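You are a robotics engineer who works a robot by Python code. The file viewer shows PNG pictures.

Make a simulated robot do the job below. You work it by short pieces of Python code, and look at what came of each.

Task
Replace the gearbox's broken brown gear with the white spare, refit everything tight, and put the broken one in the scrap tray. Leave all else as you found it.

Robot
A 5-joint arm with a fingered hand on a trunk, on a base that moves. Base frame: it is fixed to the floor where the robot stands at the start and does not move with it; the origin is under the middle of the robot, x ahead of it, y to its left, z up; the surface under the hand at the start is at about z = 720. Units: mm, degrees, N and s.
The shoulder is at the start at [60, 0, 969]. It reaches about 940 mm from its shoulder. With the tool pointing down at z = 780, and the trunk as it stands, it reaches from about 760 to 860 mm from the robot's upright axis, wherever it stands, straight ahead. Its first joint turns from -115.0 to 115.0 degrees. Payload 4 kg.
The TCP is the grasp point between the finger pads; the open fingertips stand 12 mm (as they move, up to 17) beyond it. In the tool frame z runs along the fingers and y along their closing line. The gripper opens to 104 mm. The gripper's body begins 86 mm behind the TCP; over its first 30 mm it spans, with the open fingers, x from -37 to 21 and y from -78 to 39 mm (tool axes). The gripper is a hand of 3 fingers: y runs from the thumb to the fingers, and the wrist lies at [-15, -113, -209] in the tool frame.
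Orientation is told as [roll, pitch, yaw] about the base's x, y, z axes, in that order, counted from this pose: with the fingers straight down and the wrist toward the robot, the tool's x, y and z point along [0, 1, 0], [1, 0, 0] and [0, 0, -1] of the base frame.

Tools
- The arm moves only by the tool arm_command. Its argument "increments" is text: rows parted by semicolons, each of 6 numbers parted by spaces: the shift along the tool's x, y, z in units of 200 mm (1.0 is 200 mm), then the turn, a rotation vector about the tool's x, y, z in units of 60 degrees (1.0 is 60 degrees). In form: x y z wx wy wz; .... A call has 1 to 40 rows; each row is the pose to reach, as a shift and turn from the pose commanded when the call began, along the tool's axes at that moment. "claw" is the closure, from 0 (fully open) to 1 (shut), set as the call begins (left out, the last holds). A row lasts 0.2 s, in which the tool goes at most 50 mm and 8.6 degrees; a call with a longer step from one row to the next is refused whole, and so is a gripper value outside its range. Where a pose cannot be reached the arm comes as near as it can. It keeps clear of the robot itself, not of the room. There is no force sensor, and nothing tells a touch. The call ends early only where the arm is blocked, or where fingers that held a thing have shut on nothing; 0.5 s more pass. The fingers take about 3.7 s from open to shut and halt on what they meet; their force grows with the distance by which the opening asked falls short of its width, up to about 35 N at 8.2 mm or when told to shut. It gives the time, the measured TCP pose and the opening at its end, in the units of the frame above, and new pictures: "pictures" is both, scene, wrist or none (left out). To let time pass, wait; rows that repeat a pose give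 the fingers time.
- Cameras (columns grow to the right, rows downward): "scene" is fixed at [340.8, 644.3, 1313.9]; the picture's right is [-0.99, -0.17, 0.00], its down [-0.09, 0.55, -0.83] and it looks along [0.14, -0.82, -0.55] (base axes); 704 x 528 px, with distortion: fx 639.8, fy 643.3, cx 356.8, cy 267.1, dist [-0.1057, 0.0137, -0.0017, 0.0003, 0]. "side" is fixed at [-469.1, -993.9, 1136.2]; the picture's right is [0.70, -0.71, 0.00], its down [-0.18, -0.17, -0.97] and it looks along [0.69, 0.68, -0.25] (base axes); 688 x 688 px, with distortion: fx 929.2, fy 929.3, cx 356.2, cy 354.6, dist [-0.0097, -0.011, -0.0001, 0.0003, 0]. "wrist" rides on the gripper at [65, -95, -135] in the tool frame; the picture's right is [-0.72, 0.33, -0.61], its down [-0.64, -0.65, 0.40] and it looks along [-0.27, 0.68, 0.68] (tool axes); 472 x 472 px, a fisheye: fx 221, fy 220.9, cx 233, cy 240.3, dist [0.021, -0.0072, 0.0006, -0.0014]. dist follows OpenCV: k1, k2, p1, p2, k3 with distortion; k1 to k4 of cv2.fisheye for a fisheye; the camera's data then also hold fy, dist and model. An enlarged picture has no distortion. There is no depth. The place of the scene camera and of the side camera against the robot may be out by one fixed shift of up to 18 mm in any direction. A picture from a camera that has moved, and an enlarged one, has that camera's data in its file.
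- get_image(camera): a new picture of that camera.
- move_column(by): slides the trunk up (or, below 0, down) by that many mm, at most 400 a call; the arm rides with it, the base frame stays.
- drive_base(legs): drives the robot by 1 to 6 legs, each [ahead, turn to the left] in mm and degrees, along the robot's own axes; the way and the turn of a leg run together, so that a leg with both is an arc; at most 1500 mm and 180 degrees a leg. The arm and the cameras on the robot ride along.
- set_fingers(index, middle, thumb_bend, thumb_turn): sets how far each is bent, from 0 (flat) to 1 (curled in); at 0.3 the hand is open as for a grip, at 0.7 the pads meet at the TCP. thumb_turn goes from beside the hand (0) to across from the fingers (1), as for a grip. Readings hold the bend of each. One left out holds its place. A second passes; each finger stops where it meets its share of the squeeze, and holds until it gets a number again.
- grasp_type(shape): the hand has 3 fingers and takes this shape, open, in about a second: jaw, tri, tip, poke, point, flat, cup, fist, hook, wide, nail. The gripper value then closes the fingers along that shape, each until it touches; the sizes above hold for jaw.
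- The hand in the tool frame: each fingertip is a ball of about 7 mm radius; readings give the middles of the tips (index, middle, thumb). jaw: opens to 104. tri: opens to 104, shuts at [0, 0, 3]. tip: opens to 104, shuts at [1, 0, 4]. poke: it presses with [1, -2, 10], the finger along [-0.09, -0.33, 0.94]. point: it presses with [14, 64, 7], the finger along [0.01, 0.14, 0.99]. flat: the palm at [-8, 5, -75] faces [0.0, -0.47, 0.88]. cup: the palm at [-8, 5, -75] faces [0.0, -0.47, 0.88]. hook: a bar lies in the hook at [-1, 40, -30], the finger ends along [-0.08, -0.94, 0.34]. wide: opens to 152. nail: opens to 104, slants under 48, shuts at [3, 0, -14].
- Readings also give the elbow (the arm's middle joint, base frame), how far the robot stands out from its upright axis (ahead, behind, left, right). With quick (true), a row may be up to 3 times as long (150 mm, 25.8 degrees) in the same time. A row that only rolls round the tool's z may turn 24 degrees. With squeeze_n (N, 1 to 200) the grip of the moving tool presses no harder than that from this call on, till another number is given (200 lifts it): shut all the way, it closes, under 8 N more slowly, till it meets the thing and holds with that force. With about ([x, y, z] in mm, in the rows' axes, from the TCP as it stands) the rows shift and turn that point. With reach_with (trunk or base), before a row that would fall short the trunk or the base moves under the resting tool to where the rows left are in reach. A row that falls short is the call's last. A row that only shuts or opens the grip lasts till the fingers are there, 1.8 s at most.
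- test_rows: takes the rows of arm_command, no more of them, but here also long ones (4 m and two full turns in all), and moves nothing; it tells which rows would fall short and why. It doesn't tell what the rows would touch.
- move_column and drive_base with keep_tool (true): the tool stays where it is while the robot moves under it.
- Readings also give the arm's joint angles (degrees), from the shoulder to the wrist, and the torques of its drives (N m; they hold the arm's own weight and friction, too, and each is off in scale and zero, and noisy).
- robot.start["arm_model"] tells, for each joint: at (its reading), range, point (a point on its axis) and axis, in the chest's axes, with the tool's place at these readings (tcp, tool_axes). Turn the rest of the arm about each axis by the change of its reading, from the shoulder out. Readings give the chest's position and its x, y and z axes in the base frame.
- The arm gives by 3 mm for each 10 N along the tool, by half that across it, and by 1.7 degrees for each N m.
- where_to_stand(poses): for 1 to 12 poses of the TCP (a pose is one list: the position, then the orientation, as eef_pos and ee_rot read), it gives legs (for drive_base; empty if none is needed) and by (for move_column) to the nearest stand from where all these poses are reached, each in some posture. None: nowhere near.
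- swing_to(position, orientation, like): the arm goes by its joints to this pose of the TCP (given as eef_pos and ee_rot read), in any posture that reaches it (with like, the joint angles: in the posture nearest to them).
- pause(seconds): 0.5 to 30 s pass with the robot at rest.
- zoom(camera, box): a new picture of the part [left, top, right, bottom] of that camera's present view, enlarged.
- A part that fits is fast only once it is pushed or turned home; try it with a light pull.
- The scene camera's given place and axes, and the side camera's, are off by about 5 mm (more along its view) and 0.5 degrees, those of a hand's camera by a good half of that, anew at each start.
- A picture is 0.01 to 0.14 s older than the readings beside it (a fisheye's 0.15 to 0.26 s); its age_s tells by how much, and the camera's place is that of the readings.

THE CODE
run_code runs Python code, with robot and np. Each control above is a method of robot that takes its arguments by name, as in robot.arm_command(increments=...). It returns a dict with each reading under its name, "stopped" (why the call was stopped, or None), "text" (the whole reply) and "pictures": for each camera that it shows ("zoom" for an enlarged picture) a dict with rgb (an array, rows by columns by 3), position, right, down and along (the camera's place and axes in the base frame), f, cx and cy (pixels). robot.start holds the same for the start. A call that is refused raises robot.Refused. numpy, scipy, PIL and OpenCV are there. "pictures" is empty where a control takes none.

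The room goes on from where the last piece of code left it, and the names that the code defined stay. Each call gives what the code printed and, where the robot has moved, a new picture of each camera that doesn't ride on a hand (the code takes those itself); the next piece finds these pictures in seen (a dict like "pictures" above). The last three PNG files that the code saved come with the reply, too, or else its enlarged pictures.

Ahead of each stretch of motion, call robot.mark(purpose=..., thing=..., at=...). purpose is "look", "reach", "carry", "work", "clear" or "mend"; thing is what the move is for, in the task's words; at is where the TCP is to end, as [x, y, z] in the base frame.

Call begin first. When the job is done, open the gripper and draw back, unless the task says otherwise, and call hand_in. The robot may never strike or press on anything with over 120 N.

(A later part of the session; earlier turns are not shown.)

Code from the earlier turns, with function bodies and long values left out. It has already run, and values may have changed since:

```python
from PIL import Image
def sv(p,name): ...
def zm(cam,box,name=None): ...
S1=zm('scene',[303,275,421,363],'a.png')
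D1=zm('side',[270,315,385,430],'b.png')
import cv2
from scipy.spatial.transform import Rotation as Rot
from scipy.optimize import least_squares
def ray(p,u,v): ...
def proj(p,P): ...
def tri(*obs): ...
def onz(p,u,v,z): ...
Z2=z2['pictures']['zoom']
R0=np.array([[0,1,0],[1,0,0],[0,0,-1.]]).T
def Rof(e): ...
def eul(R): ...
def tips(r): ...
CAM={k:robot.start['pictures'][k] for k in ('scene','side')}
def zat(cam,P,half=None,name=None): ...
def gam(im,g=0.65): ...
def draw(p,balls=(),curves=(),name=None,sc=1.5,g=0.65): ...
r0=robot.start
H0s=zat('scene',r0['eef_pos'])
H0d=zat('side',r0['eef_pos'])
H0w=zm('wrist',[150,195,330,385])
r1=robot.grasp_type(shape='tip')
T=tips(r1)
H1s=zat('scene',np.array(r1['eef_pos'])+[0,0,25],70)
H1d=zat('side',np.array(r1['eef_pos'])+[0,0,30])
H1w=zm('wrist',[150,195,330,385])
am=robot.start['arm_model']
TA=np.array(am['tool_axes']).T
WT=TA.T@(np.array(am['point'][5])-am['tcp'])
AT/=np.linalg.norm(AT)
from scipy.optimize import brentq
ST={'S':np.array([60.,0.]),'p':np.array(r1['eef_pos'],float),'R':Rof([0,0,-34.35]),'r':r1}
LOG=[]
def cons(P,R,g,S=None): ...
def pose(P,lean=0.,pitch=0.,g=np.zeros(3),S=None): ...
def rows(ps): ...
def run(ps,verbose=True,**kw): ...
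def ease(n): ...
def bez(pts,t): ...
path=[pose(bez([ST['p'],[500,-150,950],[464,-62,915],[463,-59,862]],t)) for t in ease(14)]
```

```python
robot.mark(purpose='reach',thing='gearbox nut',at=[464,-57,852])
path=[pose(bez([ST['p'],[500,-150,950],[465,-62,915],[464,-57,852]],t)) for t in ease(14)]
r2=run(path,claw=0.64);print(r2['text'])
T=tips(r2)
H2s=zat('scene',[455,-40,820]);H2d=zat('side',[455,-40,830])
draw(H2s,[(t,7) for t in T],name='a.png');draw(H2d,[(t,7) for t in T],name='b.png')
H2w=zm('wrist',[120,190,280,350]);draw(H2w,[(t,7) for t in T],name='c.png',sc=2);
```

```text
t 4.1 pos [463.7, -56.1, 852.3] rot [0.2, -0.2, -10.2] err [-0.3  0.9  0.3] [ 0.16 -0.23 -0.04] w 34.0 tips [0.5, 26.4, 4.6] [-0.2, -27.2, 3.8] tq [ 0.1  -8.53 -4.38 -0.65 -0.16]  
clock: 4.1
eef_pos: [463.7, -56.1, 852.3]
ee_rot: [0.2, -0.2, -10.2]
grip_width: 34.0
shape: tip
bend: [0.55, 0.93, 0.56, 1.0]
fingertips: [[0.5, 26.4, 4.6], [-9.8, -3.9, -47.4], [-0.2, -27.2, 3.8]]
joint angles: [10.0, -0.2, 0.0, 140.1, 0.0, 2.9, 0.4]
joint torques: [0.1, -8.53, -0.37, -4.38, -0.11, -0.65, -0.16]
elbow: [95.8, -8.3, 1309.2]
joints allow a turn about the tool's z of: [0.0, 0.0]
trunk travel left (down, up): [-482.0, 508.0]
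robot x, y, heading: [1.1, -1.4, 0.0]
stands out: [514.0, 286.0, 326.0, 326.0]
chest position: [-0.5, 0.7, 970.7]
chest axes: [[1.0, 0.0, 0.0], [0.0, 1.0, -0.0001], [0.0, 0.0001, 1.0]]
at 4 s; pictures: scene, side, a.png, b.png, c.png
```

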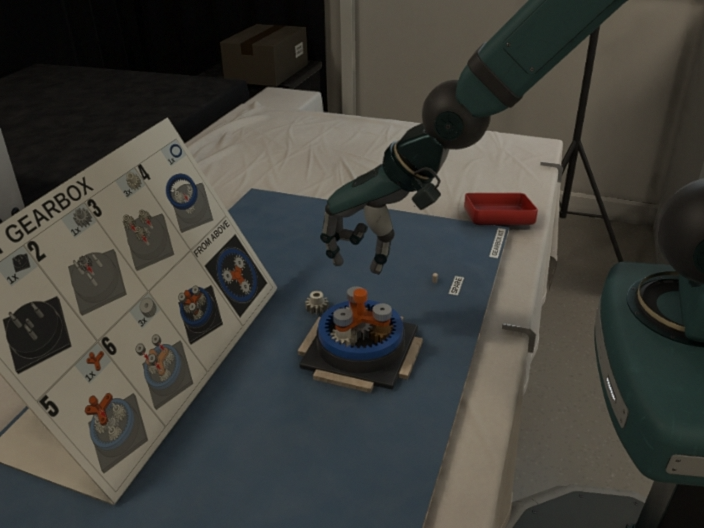

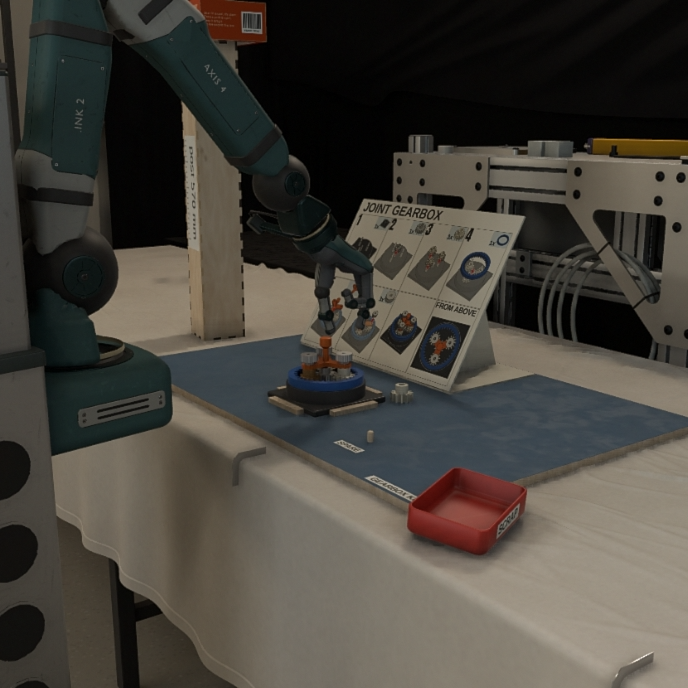

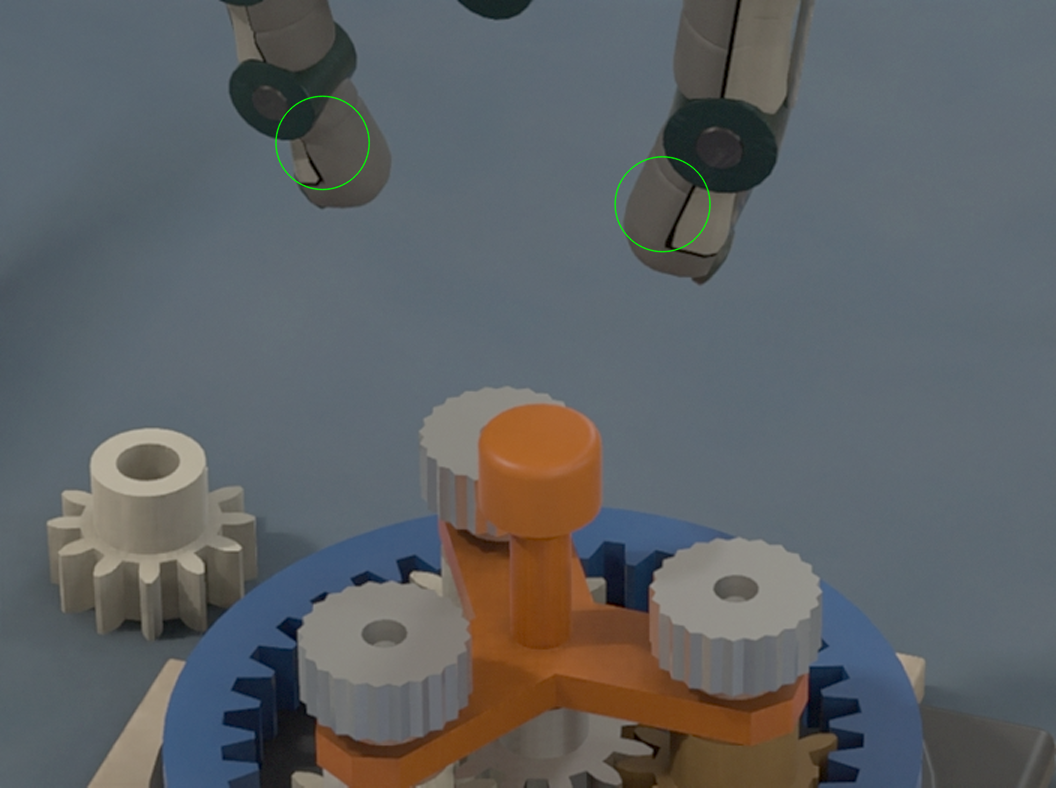

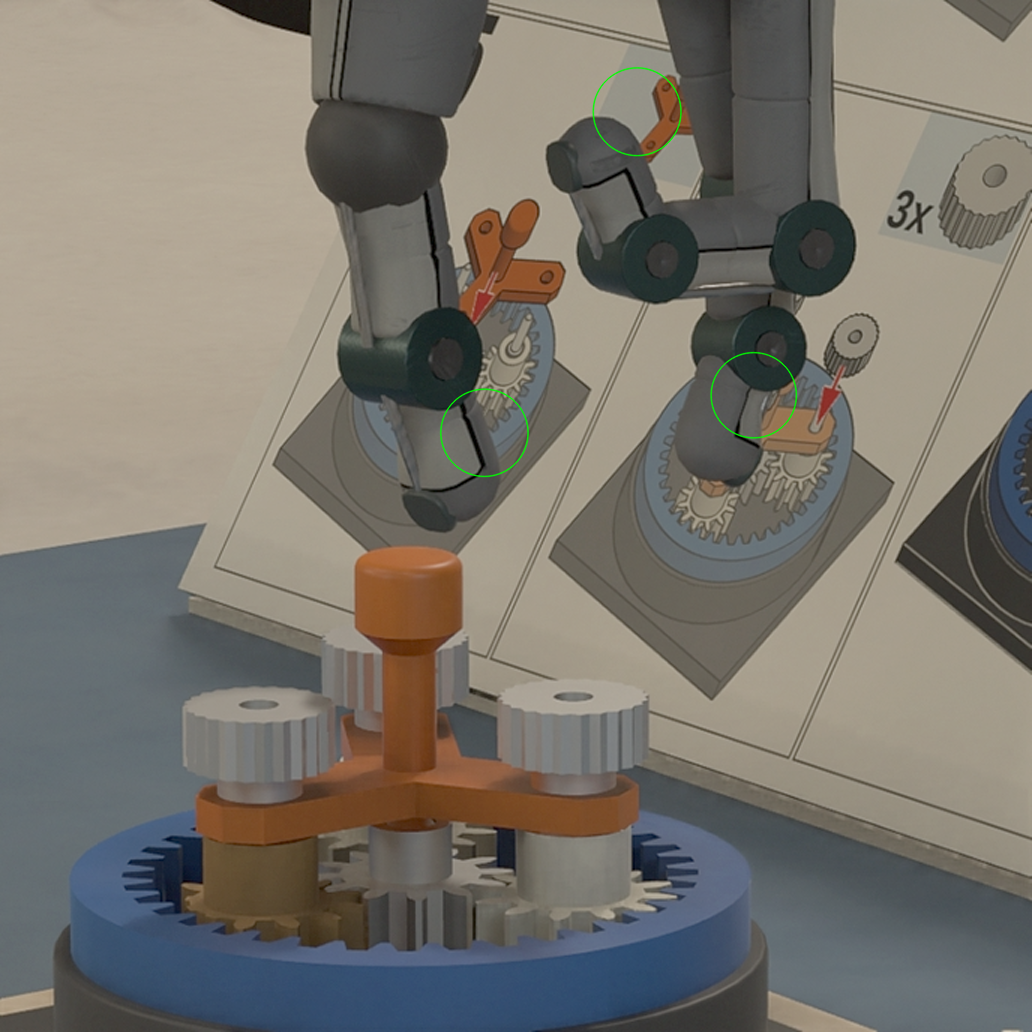

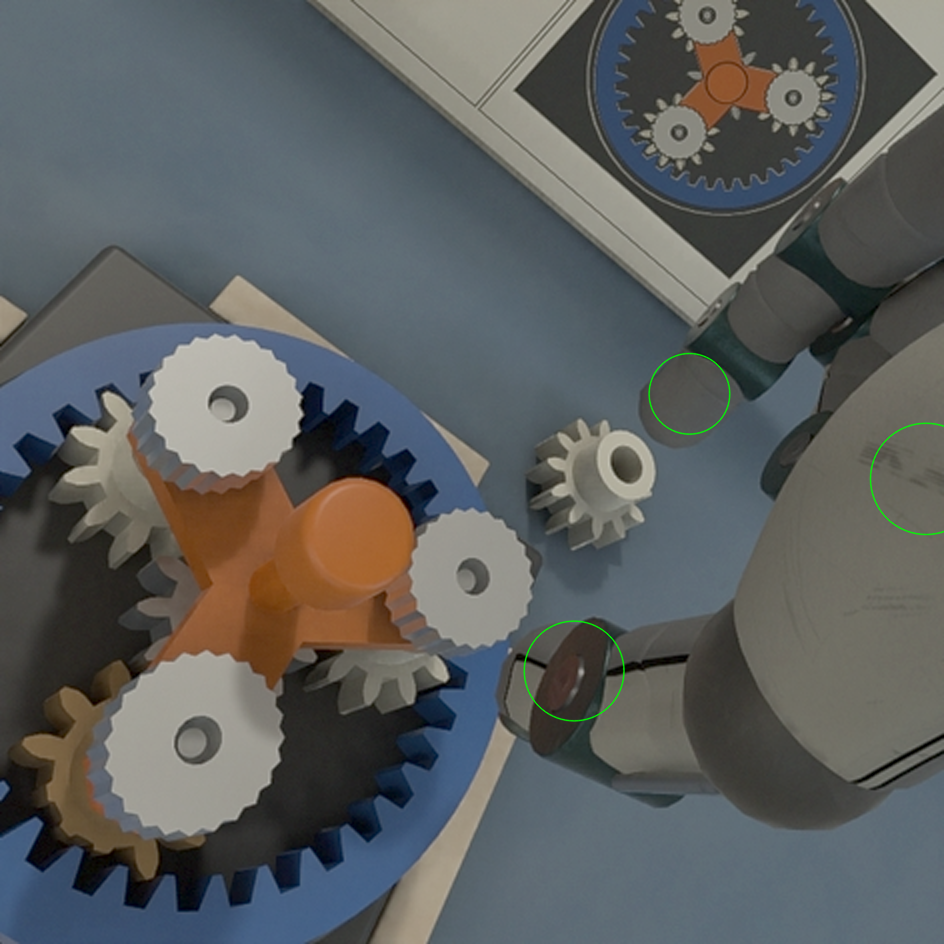

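```python
def us(u,v,sc): return ((u+.5)/sc-.5,(v+.5)/sc-.5)
def ortho(p):
    M=np.array([p['right'],p['down'],p['along']]).T;U,_,V=np.linalg.svd(M);return U@V
def kind(p):
    if np.linalg.norm(p['position']-CAM['scene']['position'])<1: return 0
    if np.linalg.norm(p['position']-CAM['side']['position'])<1: return 1
    return 2
def fix(p,C=None):
    if p.get('fixed'): return p
    C=CAL if C is None else C
    k=kind(p);c=C[k];M=ortho(p);q=dict(p);q['fixed']=True
    q['position']=p['position']+(M@c[:3] if k==2 else c[:3])
    M=M@Rot.from_rotvec(c[3:],degrees=True).as_matrix();q['right'],q['down'],q['along']=M.T
    return q
OBS=[] # (pic, uv, point(name or xyz), sigma px)
def ob(p,uv,pt,sc=1,s=1.): OBS.append(({k:v for k,v in p.items() if k!='rgb'},np.array(us(*uv,sc)),pt,s))
T0,T1,T2=tips(r0),tips(r1),tips(r2)
for i,(a,b) in enumerate([((375,478),(808,774)),((583,333),(467,497)),((738,603),(66,798))]): ob(H1s,a,T1[i],1.5,3);ob(H1d,b,T1[i],1.5,3)
ob(H2s,(343.5,160.5),T2[0],1.5,1.5);ob(H2s,(676,225),T2[2],1.5,1.5)
ob(H2d,(719.5,439.5),T2[0],1.5,1.5);ob(H2d,(449,476),T2[2],1.5,1.5);ob(H2d,(598,161),T2[1],1.5,2)
ob(H2w,(684,402),T2[0],2,1);ob(H2w,(556,686),T2[2],2,2.5);ob(H1w,(356,146),T1[0],1.5,1);ob(H0w,(383,170),T0[1],1.5,1);ob(H1w,(178,550),T1[2],1.5,4)
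for p,sc,d in [(S1,1,dict(A=(472.5,202),C=(238.5,232),S=(81,117.5))),(D1,1,dict(A=(233,233),B=(442,228))),(Z2,1,dict(S=(609.5,319.5))),
  (H2s,1.5,dict(A=(736,588),C=(384,633),S=(148,462))),(H2d,1.5,dict(A=(259,705),B=(573.5,697))),
  (H2w,2,dict(A=(198,739.5),B=(473,576),C=(228.5,403.5),S=(626.5,464)))]:
    for k,uv in d.items(): ob(p,uv,k,sc,0.6)
ob(H2s,(540,438),'K',1.5,1.5);ob(H2d,(408.5,556),'K',1.5,1.5);ob(H2w,(361,533),'K',2,1.5)
EXTRA={}
def unpack(x):
    C=x[:18].reshape(3,6).copy();C[0,:3]+=x[18:21];C[1,:3]+=x[18:21]
    cx,cy,cz,th,rr,kz=x[21:27];P={'K':np.array([cx,cy,kz]),'S':x[27:30]}
    for n,a in (('A',0),('B',120),('C',240)): P[n]=np.array([cx+rr*np.cos(np.radians(th+a)),cy+rr*np.sin(np.radians(th+a)),cz])
    for i,k in enumerate(EXTRA): P[k]=x[30+3*i:33+3*i]
    return C,P
def resid(x):
    C,P=unpack(x);r=[]
    for p,uv,pt,s in OBS:
        X=P[pt] if isinstance(pt,str) else (pt(P) if callable(pt) else pt)
        r+=list((proj(fix(p,C),X)[0]-uv)/s)
    r+=list(x[:6]/[5,5,5,.5,.5,.5])+list(x[6:12]/[5,5,5,.5,.5,.5])+list(x[12:18]/[3,3,5,.3,.3,.3])+list(x[18:21]/10)
    return np.array(r)
X0=np.r_[np.zeros(21),453,-28,807,172,30,828,533,-108,756]
sol=least_squares(resid,X0);CAL,PT=unpack(sol.x);print(CAL,PT,sol.x[21:27]);print(sol.fun[:2*len(OBS)].reshape(-1,2).T)
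print('sd',np.sqrt(np.diag(np.linalg.inv(sol.jac.T@sol.jac)))[21:30])
def circ(c,r,z=None,n=60):
    a=np.linspace(0,2*np.pi,n+1);return np.stack([c[0]+r*np.cos(a),c[1]+r*np.sin(a),np.full(n+1,c[2] if z is None else z)],1)
zt=PT['A'][2]
cur=[circ(PT[k],12.5,zt-d) for k in 'ABC' for d in (0,10)]+[circ(PT[k],6.8,zt-15) for k in 'AB']+[circ(PT['K'],8.8,PT['K'][2]-d) for d in (0,13)]+[circ(PT['S'],9)]+[circ(PT['S'],9,PT['S'][2]-12)]+[circ(PT['S'],17,PT['S'][2]-24)]
for p,n,sc in ((H2s,'a.png',1.5),(H2d,'b.png',1.5),(H2w,'c.png',2)): draw(fix(p),[(t,7) for t in T2],cur,n,sc)
```

```text
[[ -5.01  -4.63   0.12   0.04  -0.57   0.24]
 [ -3.23 -11.68   5.53   0.17  -0.02   0.07]
 [  1.11  -0.71   3.22   0.2    0.09  -0.27]] {'K': array([453.29, -23.72, 827.52]), 'S': array([ 533.81, -104.9 ,  755.03]), 'A': array([423.65, -19.11, 806.89]), 'B': array([464.11, -51.69, 806.89]), 'C': array([472.1 ,  -0.36, 806.89])} [453.29 -23.72 806.89 171.15  29.99 827.52]
[[ 0.24 -0.07 -0.24 -0.02 -0.09 -0.04 -1.5   2.19 -0.17  1.02  1.37 -1.88  0.7  -0.97 -0.47  0.69 -0.86  0.28 -0.06 -0.48  0.17 -0.35 -0.66  1.02  0.03  0.18
  -0.27 -0.35  1.21  0.07  0.54 -0.08 -0.19  0.64]
 [ 0.55  1.03 -0.86 -1.35 -0.16  0.41  0.57 -1.25 -0.53  0.12 -1.01  0.66  0.36  0.06  0.07 -1.45  0.39 -0.1   0.48  1.08 -0.56  0.31  0.43  0.01 -0.51  0.19
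  -0.9   0.91  0.02 -1.19 -0.31 -0.84  1.02  0.04]]
sd [0.21 0.25 0.22 0.19 0.07 0.34 0.38 0.36 0.38]
at 4 s; pictures: a.png, b.png, c.png
```

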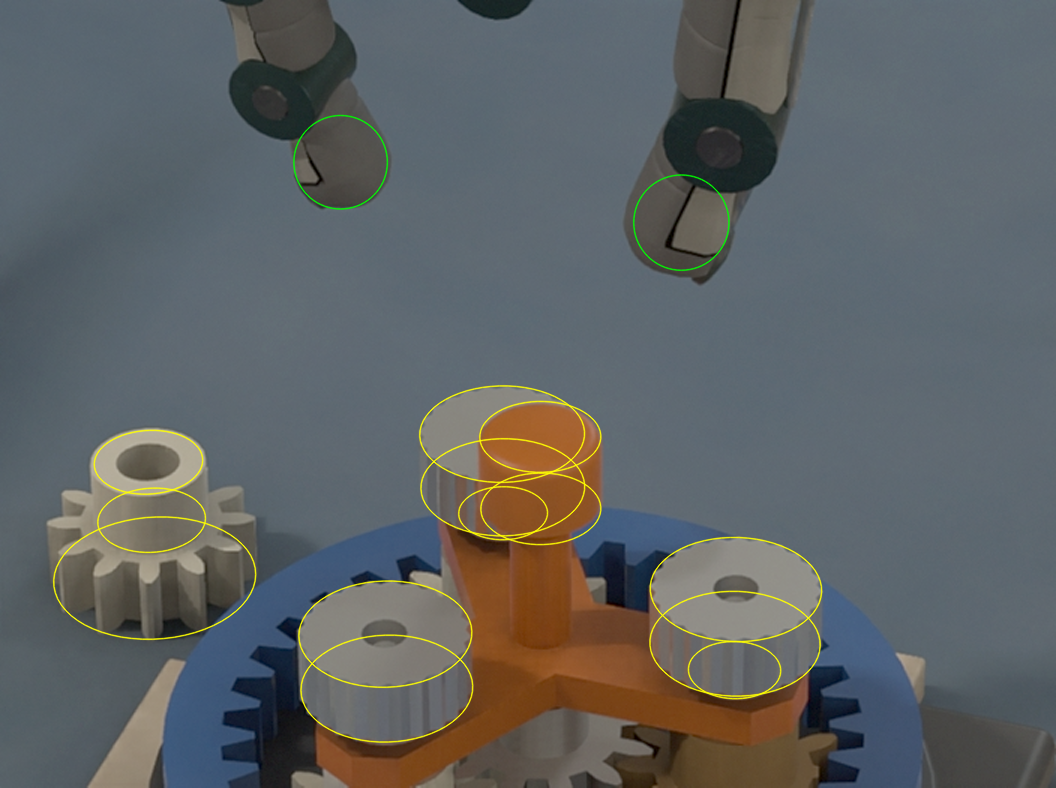

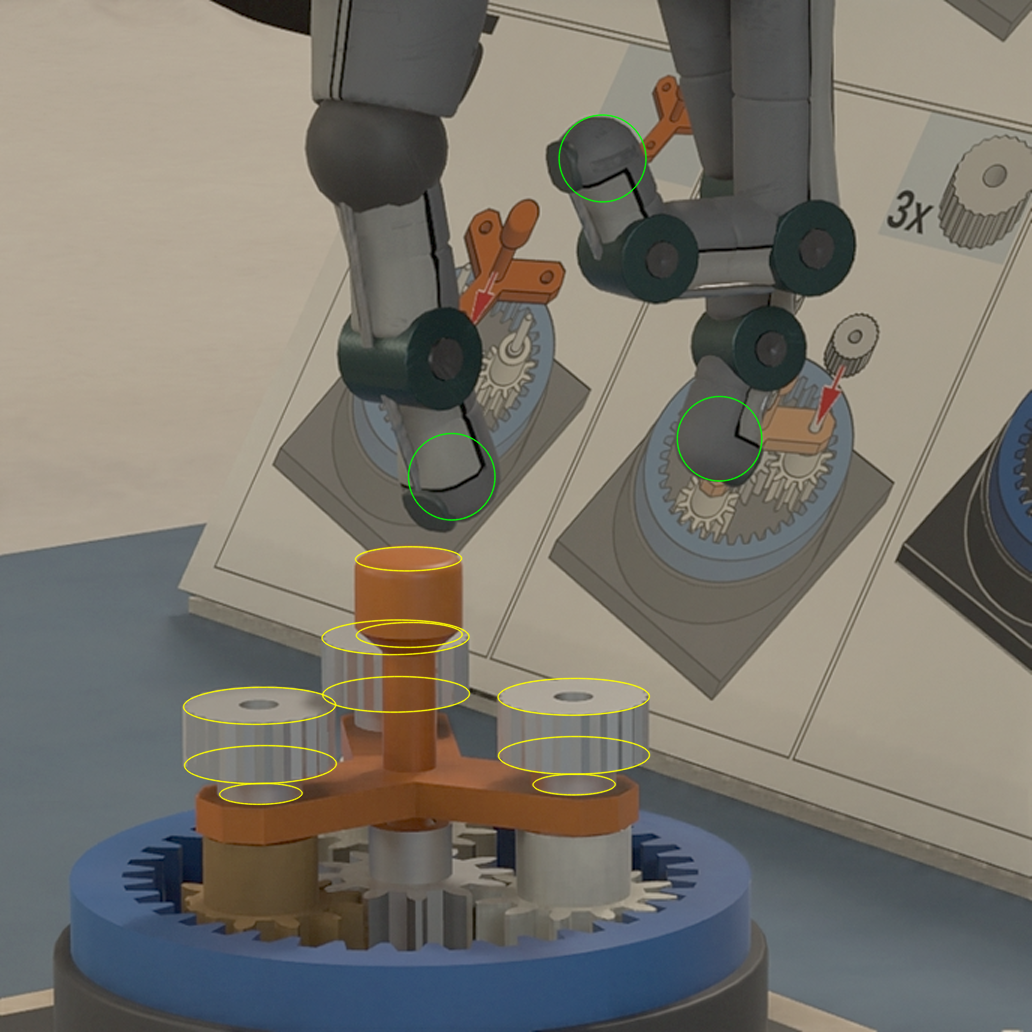

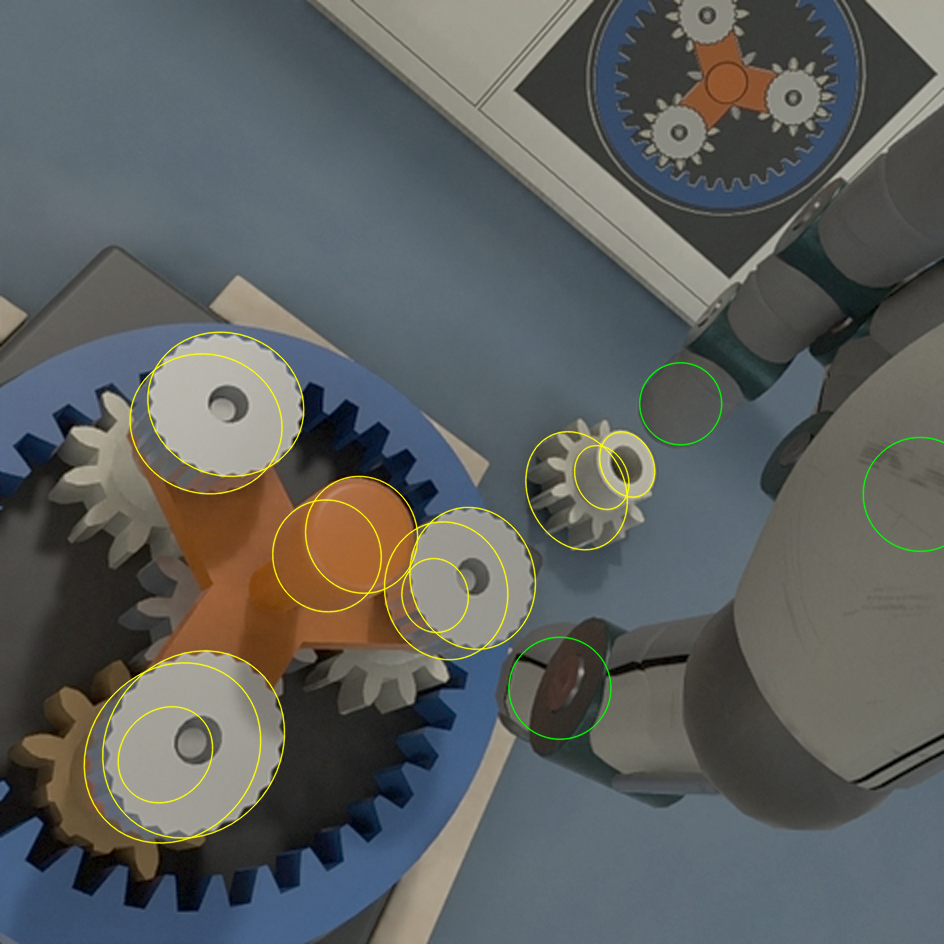

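```python
def ontool(p,uv,sc,x,r):
    o,d=ray(fix(p),*us(*uv,sc));R=Rof(r['ee_rot']);o=R.T@(o-r['eef_pos']);d=R.T@d
    return o+d*(x-o[0])/d[0]
for x in (9,10,11,12,13): print(x,'idx DIP',ontool(H2s,(269,100),1.5,x+2,r2),ontool(H2d,(770,348),1.5,-x+2,r2),'th IP',ontool(H2s,(720,147),1.5,x,r2),ontool(H2d,(446,357),1.5,-x,r2))
for x in (-18,-20,-22,-24): print('mid DIP',ontool(H2d,(661,258),1.5,x,r2),'PIP',ontool(H2d,(818,248),1.5,x-3,r2),'th MCP',ontool(H2d,(377,150),1.5,x+22,r2))
Ha=zat('scene',[460,-56,890]);draw(fix(Ha),name='a.png');
Hb=zat('side',[450,-56,920],90);draw(fix(Hb),name='b.png');
```

```text
9 idx DIP [ 11.    33.12 -11.15] [ -7.    31.38 -11.34] th IP [  9.   -35.98 -16.84] [ -9.   -33.81 -18.26]
10 idx DIP [ 12.    32.69 -11.84] [ -8.    30.66 -11.6 ] th IP [ 10.   -36.3  -17.52] [-10.   -34.47 -18.51]
11 idx DIP [ 13.    32.26 -12.52] [ -9.    29.94 -11.86] th IP [ 11.   -36.63 -18.2 ] [-11.   -35.12 -18.76]
12 idx DIP [ 14.    31.83 -13.21] [-10.    29.22 -12.12] th IP [ 12.   -36.95 -18.88] [-12.   -35.78 -19.02]
13 idx DIP [ 15.   31.4 -13.9] [-11.    28.51 -12.38] th IP [ 13.   -37.27 -19.55] [-13.   -36.44 -19.27]
mid DIP [-18.     1.88 -31.67] PIP [-21.    30.93 -30.41] th MCP [  4.   -38.07 -50.34]
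mid DIP [-20.     0.49 -32.16] PIP [-23.    29.48 -30.91] th MCP [  2.   -39.37 -50.79]
mid DIP [-22.    -0.91 -32.64] PIP [-25.    28.03 -31.4 ] th MCP [  0.   -40.66 -51.23]
mid DIP [-24.    -2.3  -33.13] PIP [-27.    26.58 -31.89] th MCP [ -2.   -41.96 -51.68]
at 4 s; pictures: a.png, b.png
```

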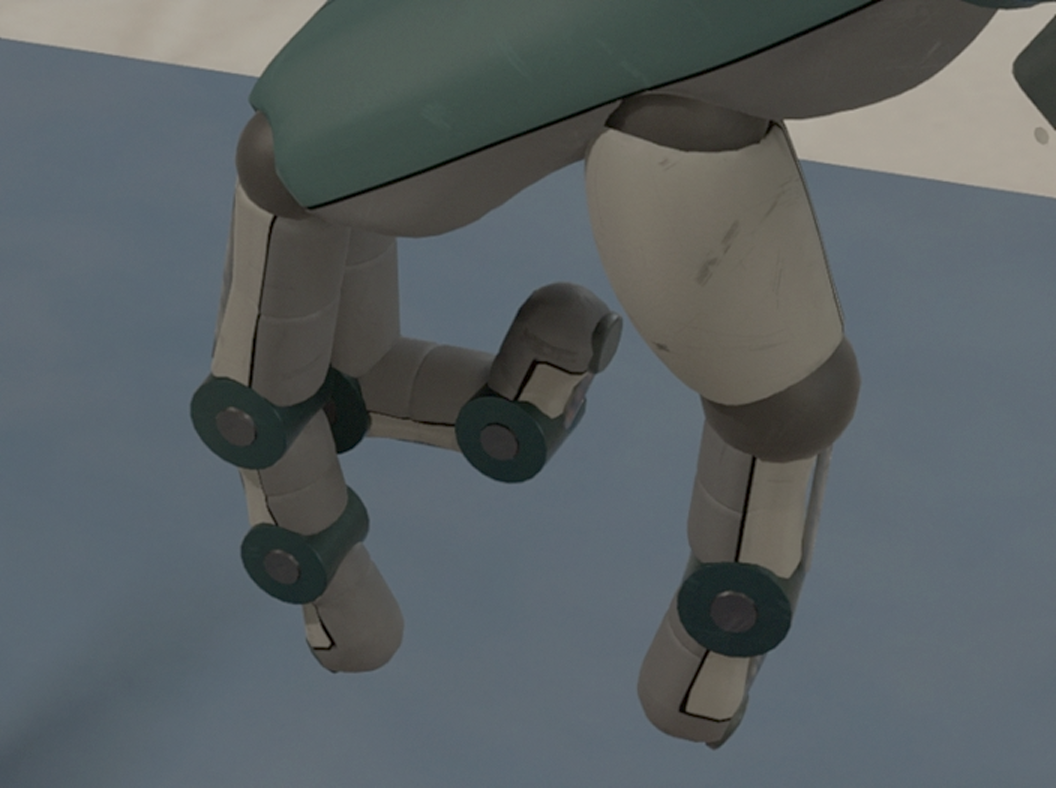

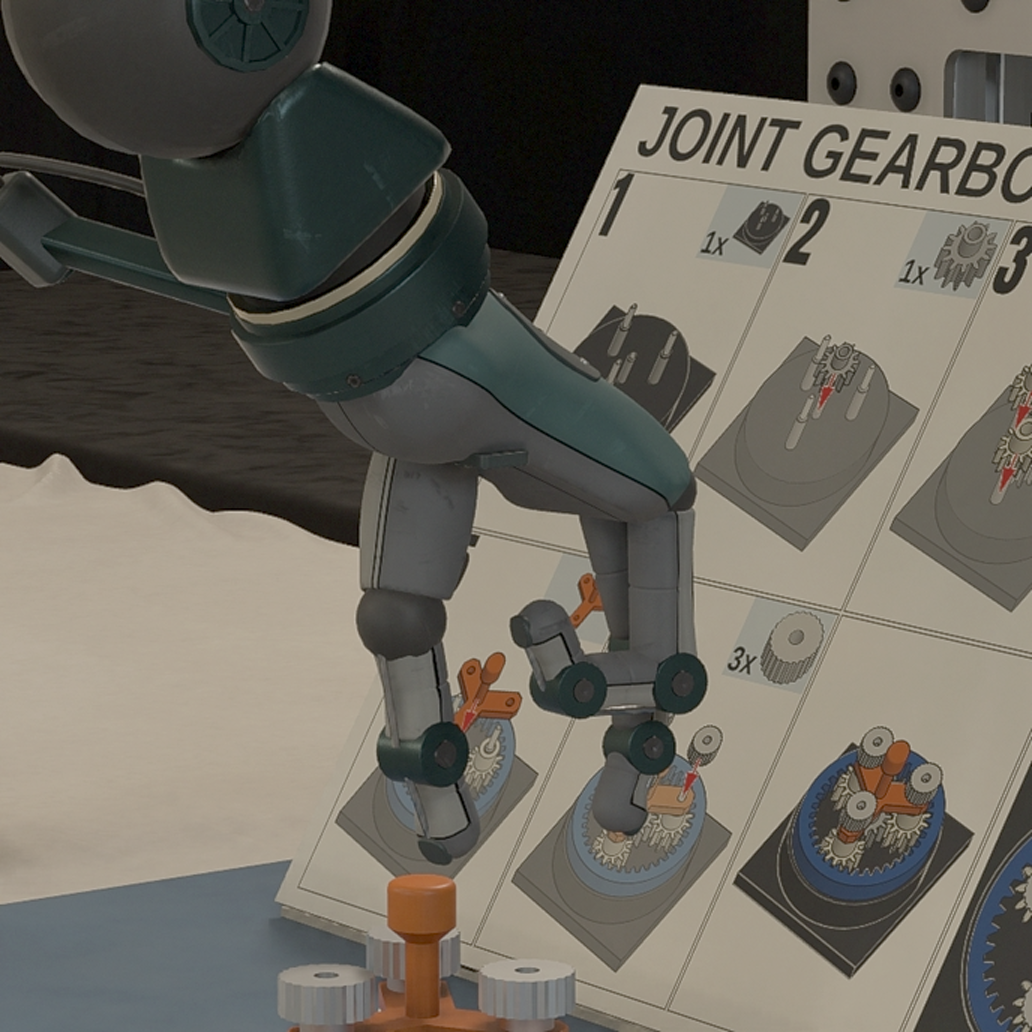

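```python
def seg(a,b,r,n=6): return [np.r_[np.array(a)+(np.array(b)-a)*t,r] for t in np.linspace(0,1,n)]
def barrel(c,hw,r):
    return [np.r_[c[0]+s*hw,c[1]+r*np.cos(a),c[2]+r*np.sin(a),0.3] for s in (-1,0,1) for a in np.linspace(0,2*np.pi,12,endpoint=False)]
def handpts(h):
    d=h-26.8
    it=np.array([.5,26.4+d,4.6]);iD=np.array([3,32+.7*d,-11.6]);iP=np.array([7,37+.4*d,-37]);iM=np.array([13,33,-84])
    tt=np.array([-.2,-27.2-d,3.8]);tI=np.array([0,-36-.7*d,-18.5]);tM=np.array([0,-40.7-.4*d,-51]);tC=np.array([0,-35,-95])
    mD=np.array([-11,1,-32]);mP=np.array([-13,30,-31]);mt=np.array([-9.8,-3.9,-47.4]);mM=np.array([-12,32,-82])
    return np.array(seg(it,iD,7.3)+seg(iD,iP,7.8)+seg(iP,iM,9)+seg(tt,tI,8.1)+seg(tI,tM,9)+seg(tM,tC,14)+seg(mD,mP,8)+seg(mD,mt,7.3)+seg(mP,mM,9)
       +barrel(iD,9.5,7)+barrel(iP,10.5,8)+barrel(tI,11.5,8.3)+barrel(mD,9.5,7)+barrel(mP,10.5,8)+[np.r_[it+[0,3,5],3],np.r_[tt+[0,-4,5.5],3]])
def dcyl(P,c,r,z0,z1):
    a=np.hypot(P[:,0]-c[0],P[:,1]-c[1])-r;b=np.maximum(z0-P[:,2],P[:,2]-z1)
    return np.hypot(np.maximum(a,0),np.maximum(b,0))+np.minimum(np.maximum(a,b),0)
G=np.array([.15,-.4,4.2]);ZN=PT['A'][2]
def clear(ps,h,nuts):
    Hh=handpts(h);P=ps[0]+Hh[:,:3]@ps[1].T
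    d=[dcyl(P,PT['K'],8.9,813,827.8),dcyl(P,PT['K'],4.5,790,815)]+[dcyl(P,PT[k],12.5,ZN-10,ZN) for k in nuts]
    return min((x-Hh[:,3]).min() for x in d)
leans=np.arange(-55,56,5);print('lean',leans)
for k,azs in (('B',[None,20,40,50]),('C',[None,-30,-50,-60]),('A',[None,30,45,55,-45,-55,-62])):
    P=PT[k]-[0,0,4.5]
    for az in azs:
        S=None if az is None else np.array([60,P[1]-(P[0]-60)*np.tan(np.radians(az))])
        pp=[pose(P,l,0,G,S) for l in leans]
        print(k,az,'yaw',np.array([eul(p[1])[2] for p in pp]).round().astype(int))
        print('    clr',np.array([min(clear(p,h,[n for n in 'ABC' if n!=k]) for h in (19.5,24)) for p in pp]).round().astype(int))
```

```text
lean [-55 -50 -45 -40 -35 -30 -25 -20 -15 -10  -5   0   5  10  15  20  25  30  35  40  45  50  55]
B None yaw [ 44  42  39  36  33  28  24  18  12   5  -2  -9 -17 -24 -30 -36 -42 -46 -50 -53 -56 -59 -60]
    clr [-5 -3 -1  0  4  7 10 12 12 10  8  7  6  4  3  2  1  0 -2 -3 -4 -5 -6]
B 20 yaw [ 71  69  66  63  60  56  51  45  39  32  25  18  11   4  -3  -9 -14 -19 -22 -26 -29 -31 -33]
    clr [-8 -8 -8 -6 -4 -2  0  4  7 11 15 18 17 16 14 13 11 10  9  8  7  6  6]
B 40 yaw [ 91  88  86  83  79  75  71  65  59  53  46  38  31  24  18  12   7   2  -2  -5  -8 -10 -12]
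    clr [-10 -10 -11 -11 -12 -11  -8  -5  -2   2   7  11  15  19  20  19  17  16  15  14  13  12  11]
B 50 yaw [100  98  95  92  89  85  80  75  69  63  56  49  42  35  28  23  17  13   9   6   3   1  -1]
    clr [ -9 -10 -11 -11 -12 -13 -12  -9  -6  -2   2   6  11  15  18  21  20  19  18  17  16  16  15]
C None yaw [ 51  49  47  43  40  36  31  25  19  12   5  -2 -10 -17 -23 -29 -34 -39 -43 -46 -49 -51 -53]
    clr [ -7  -7  -6  -6  -5  -4  -3  -2   0   1   3   4   5   1  -2  -4  -7  -8 -11 -13 -12 -11  -9]
C -30 yaw [ 21  19  16  13  10   5   1  -5 -11 -18 -25 -32 -39 -46 -53 -58 -64 -68 -72 -75 -78 -80 -82]
    clr [  3   4   5   6   7   8   9  11  12  10   7   4   2  -1  -3  -4  -6  -9 -11  -9  -6  -5  -7]
C -50 yaw [   0   -2   -5   -8  -11  -15  -20  -25  -31  -37  -44  -51  -58  -65  -72  -77  -82  -87  -91  -94  -97  -99 -101]
    clr [  9  10  11  12  13  14  15  15  12   9   6   4   2   0  -3  -5  -7  -8  -7 -10 -12 -13 -12]
C -60 yaw [ -11  -13  -15  -18  -21  -25  -30  -35  -41  -47  -54  -61  -68  -75  -81  -87  -92  -96 -100 -103 -106 -108 -110]
    clr [ 13  13  14  15  16  17  18  15  12   9   6   4   1  -1  -4  -6  -7  -8 -11 -14 -15 -13 -11]
A None yaw [ 49  47  44  41  37  33  28  22  16   9   2  -5 -13 -20 -27 -33 -38 -42 -46 -50 -53 -55 -57]
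    clr [ 12  12  11  11  10   8   6   3   0  -3  -7 -12 -13 -11  -6  -4  -2   1   4   7   8   9   9]
A 30 yaw [ 81  79  77  73  70  66  61  55  49  42  35  28  21  14   7   1  -4  -9 -13 -16 -19 -21 -23]
    clr [ 21  21  21  20  19  18  16  14   9   6   3   1  -3  -6 -10 -13 -13 -11  -8  -6  -5  -4  -4]
A 45 yaw [96 93 91 88 84 80 76 70 64 58 51 43 36 29 23 17 12  7  3  0 -3 -5 -7]
    clr [ 17  17  18  19  20  20  17  14  12   9   5   2   0  -2  -5  -7 -12 -13 -14 -11 -10  -8  -7]
A 55 yaw [105 103 100  97  94  90  85  80  74  68  61  54  47  40  33  28  23  18  14  11   8   6   4]
    clr [ 14  15  15  16  17  18  18  15  12   9   7   4   1  -2  -4  -6  -8 -10 -14 -15 -13 -11 -10]
A -45 yaw [  6   3   1  -2  -6 -10 -14 -20 -26 -32 -39 -47 -54 -61 -67 -73 -78 -83 -87 -90 -93 -95 -97]
    clr [ -4  -4  -5  -5  -6  -7 -10 -12 -14 -12  -7  -3   1   5   8  12  15  17  18  19  20  20  21]
A -55 yaw [  -5   -7  -10  -13  -16  -20  -25  -30  -36  -42  -49  -56  -63  -70  -77  -82  -87  -92  -96  -99 -102 -104 -106]
    clr [ -6  -6  -7  -7  -9 -10 -13 -15 -12  -7  -4   1   5   9  12  16  18  19  20  21  20  20  19]
A -62 yaw [ -12  -15  -17  -20  -23  -27  -32  -37  -43  -49  -56  -63  -70  -77  -83  -89  -94  -98 -102 -105 -108 -111 -112]
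    clr [ -7  -8  -9 -10 -10 -13 -15 -12  -9  -6  -1   3   7  11  15  18  20  21  20  19  19  18  18]
at 4 s; pictures: none, as the robot has not moved
```

```python
OFF=np.array([-0.3,0.8,0.3])
def cur_state(g=G):
    e=eul(ST['R']);return ST['p']+ST['R']@g,e[0],e[1]
def go(via,lean=None,pitch=0.,n=8,hold=0,g=None,**kw):
    g=G if g is None else g
    P0,l0,p0=cur_state(g);lean=l0 if lean is None else lean
    ps=[pose(bez([P0]+list(via),t),l0+(lean-l0)*t,p0+(pitch-p0)*t,g) for t in ease(n)]
    return run(ps+[ps[-1]]*hold,**kw)
def look(P,curves=(),wb=(160,220,270,330),balls=True):
    r=ST['r'];T=tips(r);b=[(T[0],7.2),(T[2],8)] if balls else []
    s=fix(zat('scene',P));d=fix(zat('side',P));w=fix(zm('wrist',list(wb)))
    draw(s,b,curves,'a.png',1.3);draw(d,b,curves,'b.png',1.3);draw(w,b,curves,'c.png',1.6)
    return s,d,w
PB=PT['B']-[0,0,4.8]-OFF
robot.mark(purpose='reach',thing='gearbox nut (right)',at=PB.tolist())
P0,l0,_=cur_state()
ps=[pose(bez([P0,PB+[0,0,25],PB],t),15*min(1,t*1.3),0,G) for t in ease(7)]
print([round(clear(p,25,'AC'),1) for p in ps])
r3=run(ps,claw=0.69)
L3=look(PB,[circ(PT['B'],12.5)])
```

```text
[np.float64(20.6), np.float64(14.9), np.float64(8.5), np.float64(4.9), np.float64(2.8), np.float64(4.1), np.float64(4.1)]
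t 5.8 pos [463.3, -53.0, 809.8] rot [15.0, -0.1, -30.5] err [-0.83  0.76  3.99] [-0.05 -0.09  0.  ] w 31.0 tips [0.7, 23.3, 3.6] [0.5, -23.3, 2.1] tq [ 0.5  -8.95 -2.7  -0.75 -0.21]
at 6 s; pictures: scene, side, a.png, b.png, c.png
```

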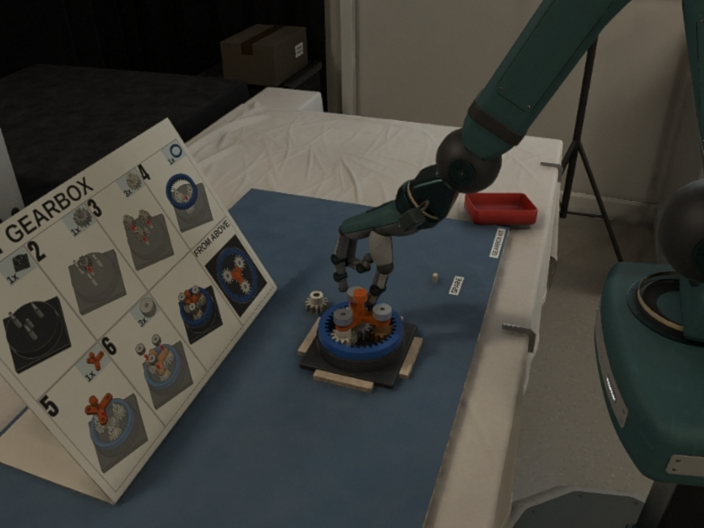

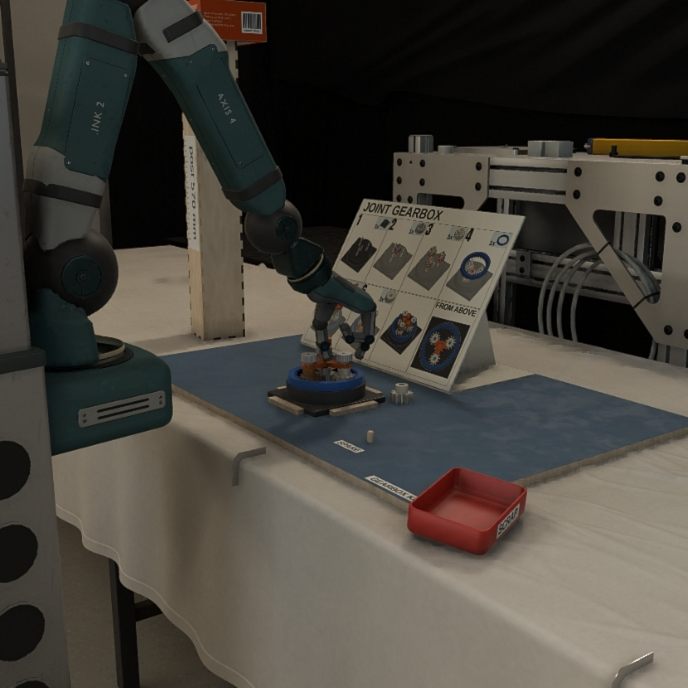

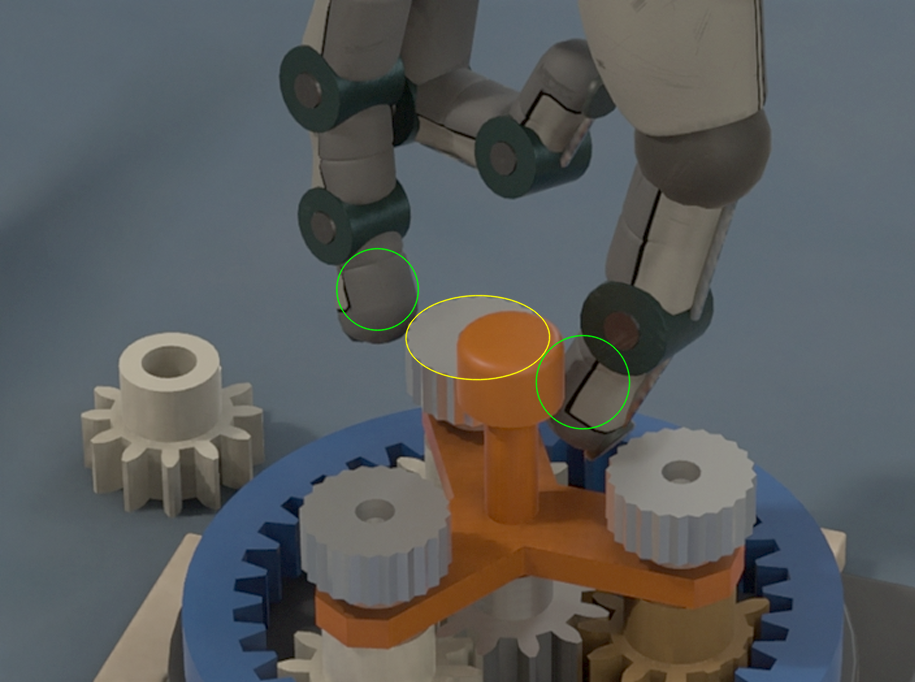

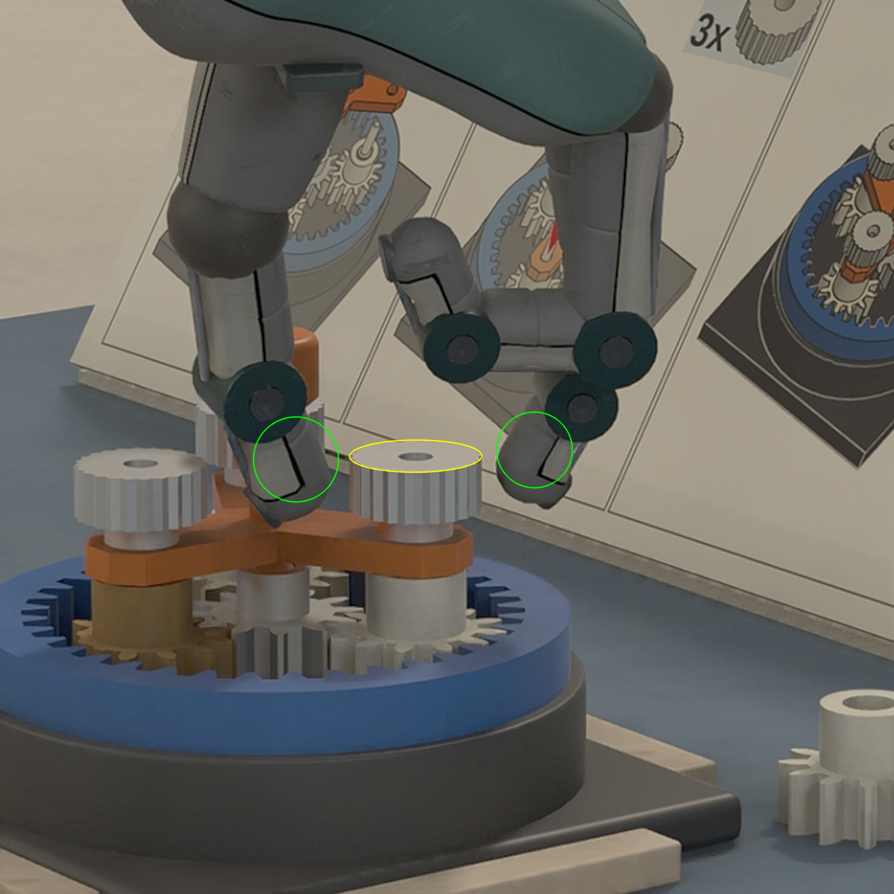

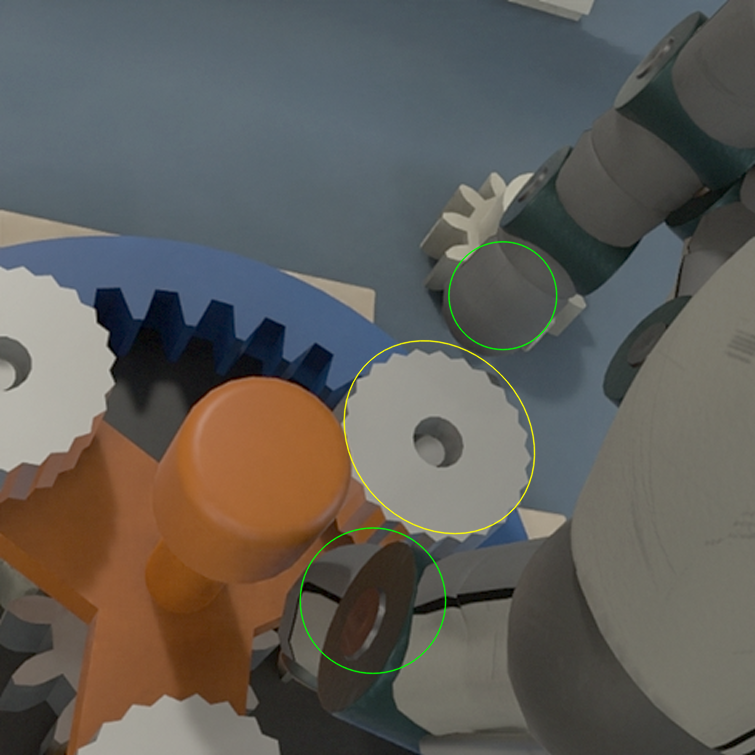

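```python
w=robot.get_image(camera='wrist');print(w['text']);print({k:v for k,v in w['pictures']['wrist'].items() if k!='rgb'})
print(r3['text'])
for p,r in ((H0w,r0),(H1w,r1),(H2w,r2),(w['pictures']['wrist'],r3)):
    R=Rof(r['ee_rot']);print(R.T@(p['position']-r['eef_pos']),Rot.from_matrix(R.T@ortho(p)).as_rotvec(degrees=True))
```

```text
taken
{'position': array([396.8,  19.4, 954.8]), 'right': array([-0.15, -0.9 ,  0.41]), 'down': array([-0.82, -0.11, -0.56]), 'along': array([ 0.55, -0.42, -0.72]), 'f': 221.0, 'cx': 233.0, 'cy': 240.3, 'fy': 220.9, 'dist': array([ 0.02, -0.01,  0.  , -0.  ]), 'model': 'fisheye', 'age_s': 0.196}
clock: 5.8
eef_pos: [463.3, -53.0, 809.8]
ee_rot: [15.0, -0.1, -30.5]
grip_width: 31.0
shape: tip
bend: [0.57, 0.93, 0.58, 1.0]
fingertips: [[0.7, 23.3, 3.6], [-9.8, -3.9, -47.4], [0.5, -23.3, 2.1]]
joint angles: [11.4, 6.7, 0.0, 145.3, 0.0, -11.7, 24.2]
joint torques: [0.5, -8.95, -0.09, -2.7, -0.19, -0.75, -0.21]
elbow: [134.5, -17.4, 1302.8]
joints allow a turn about the tool's z of: [0.0, 0.0]
trunk travel left (down, up): [-482.0, 508.0]
robot x, y, heading: [1.1, -1.4, 0.0]
stands out: [506.0, 286.0, 326.0, 326.0]
chest position: [-0.5, 0.6, 970.7]
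chest axes: [[1.0, 0.0, 0.0], [0.0, 1.0, 0.0], [0.0, 0.0, 1.0]]
[  64.65  -94.32 -133.94] [-38.81  48.17 134.28]
[  64.71  -94.23 -133.84] [-38.81  48.17 134.29]
[  65.8   -93.28 -133.7 ] [-38.89  47.93 134.52]
[  65.23  -93.79 -132.81] [-38.77  48.01 134.39]
at 6 s; pictures: none, as the robot has not moved
```

```python
JI=[0,1,3,5,6]
def fk(q,chest=None,cax=None):
    r=ST['r'];chest=np.array(r['chest position']) if chest is None else chest;cax=np.array(r['chest axes']).T if cax is None else cax
    p=np.array(am['tcp'],float);R=TA.copy()
    for j in JI[::-1]:
        a=np.array(am['axis'][j]);Q=Rot.from_rotvec(a/np.linalg.norm(a)*(q[j]-am['at'][j]),degrees=True).as_matrix();o=np.array(am['point'][j])
        p=o+Q@(p-o);R=Q@R
    return chest+cax@p,cax@R
def ik(ps,chest=None,cax=None,q0=None):
    q=np.array(ST['r']['joint angles'] if q0 is None else q0,float)
    def f(x):
        q[JI]=x;p,R=fk(q,chest,cax);return np.r_[p-ps[0],3*Rot.from_matrix(R@ps[1].T).as_rotvec(degrees=True)]
    s=least_squares(f,q[JI].copy());return s.x,np.abs(s.fun).max()
for r in (r0,r2,r3):
    p,R=fk(r['joint angles']);print(p-r['eef_pos'],eul(R)-r['ee_rot'])
for l in (15,5,-5,-15,-25,-35): print(l,ik(pose(PB,l,0,G)))
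print(robot.test_rows(increments=rows([pose(PB,l,0,G) for l in np.linspace(15,-35,11)]))['text'])
sv(robot.get_image(camera='side')['pictures']['side'],'a.png')
draw(zm('scene',[400,250,704,528]),name='a.png',g=.5);draw(zm('side',[0,300,388,688]),name='b.png',g=.5);draw(w['pictures']['wrist'],name='c.png',g=.6,sc=2);
```

```text
[-0.7   0.7   2.11] [ 0.12 -0.09  0.03]
[-0.32  1.08  1.95] [ 0.04  0.01 -0.13]
[0.23 0.96 0.31] [ 0.18 -0.02 -0.02]
15 (array([ 11.6 ,   7.63, 145.11, -12.26,  23.95]), np.float64(0.08468411764508109))
5 (array([ 10.35,   7.73, 142.39,  -7.42,   8.22]), np.float64(0.08384691034669162))
-5 (array([  8.81,   7.77, 141.62,  -6.68,  -8.32]), np.float64(0.08631048679613554))
-15 (array([  7.24,   7.51, 143.03, -10.07, -24.05]), np.float64(0.09208968692016369))
-25 (array([  5.87,   7.4 , 146.13, -17.16, -37.82]), np.float64(0.09880634486465051))
-35 (array([  4.79,   8.28, 150.07, -27.49, -49.37]), np.float64(0.10583183716784285))
would fall short: row 10, 11 (row 10: joint 3 at its end (1 is at the shoulder); short by 2.0 mm and 4.0 degrees; the last pose is in reach with the trunk moved by -100.0 mm; with reach_with the robot looks for a place from which the rows are in reach)
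fingertips at the last pose, as now bent (base frame): [[484.0, -39.0, 803.0], [450.0, -36.0, 850.0], [444.0, -64.0, 804.0]]
at 6 s; pictures: scene, side, a.png, b.png, c.png
```

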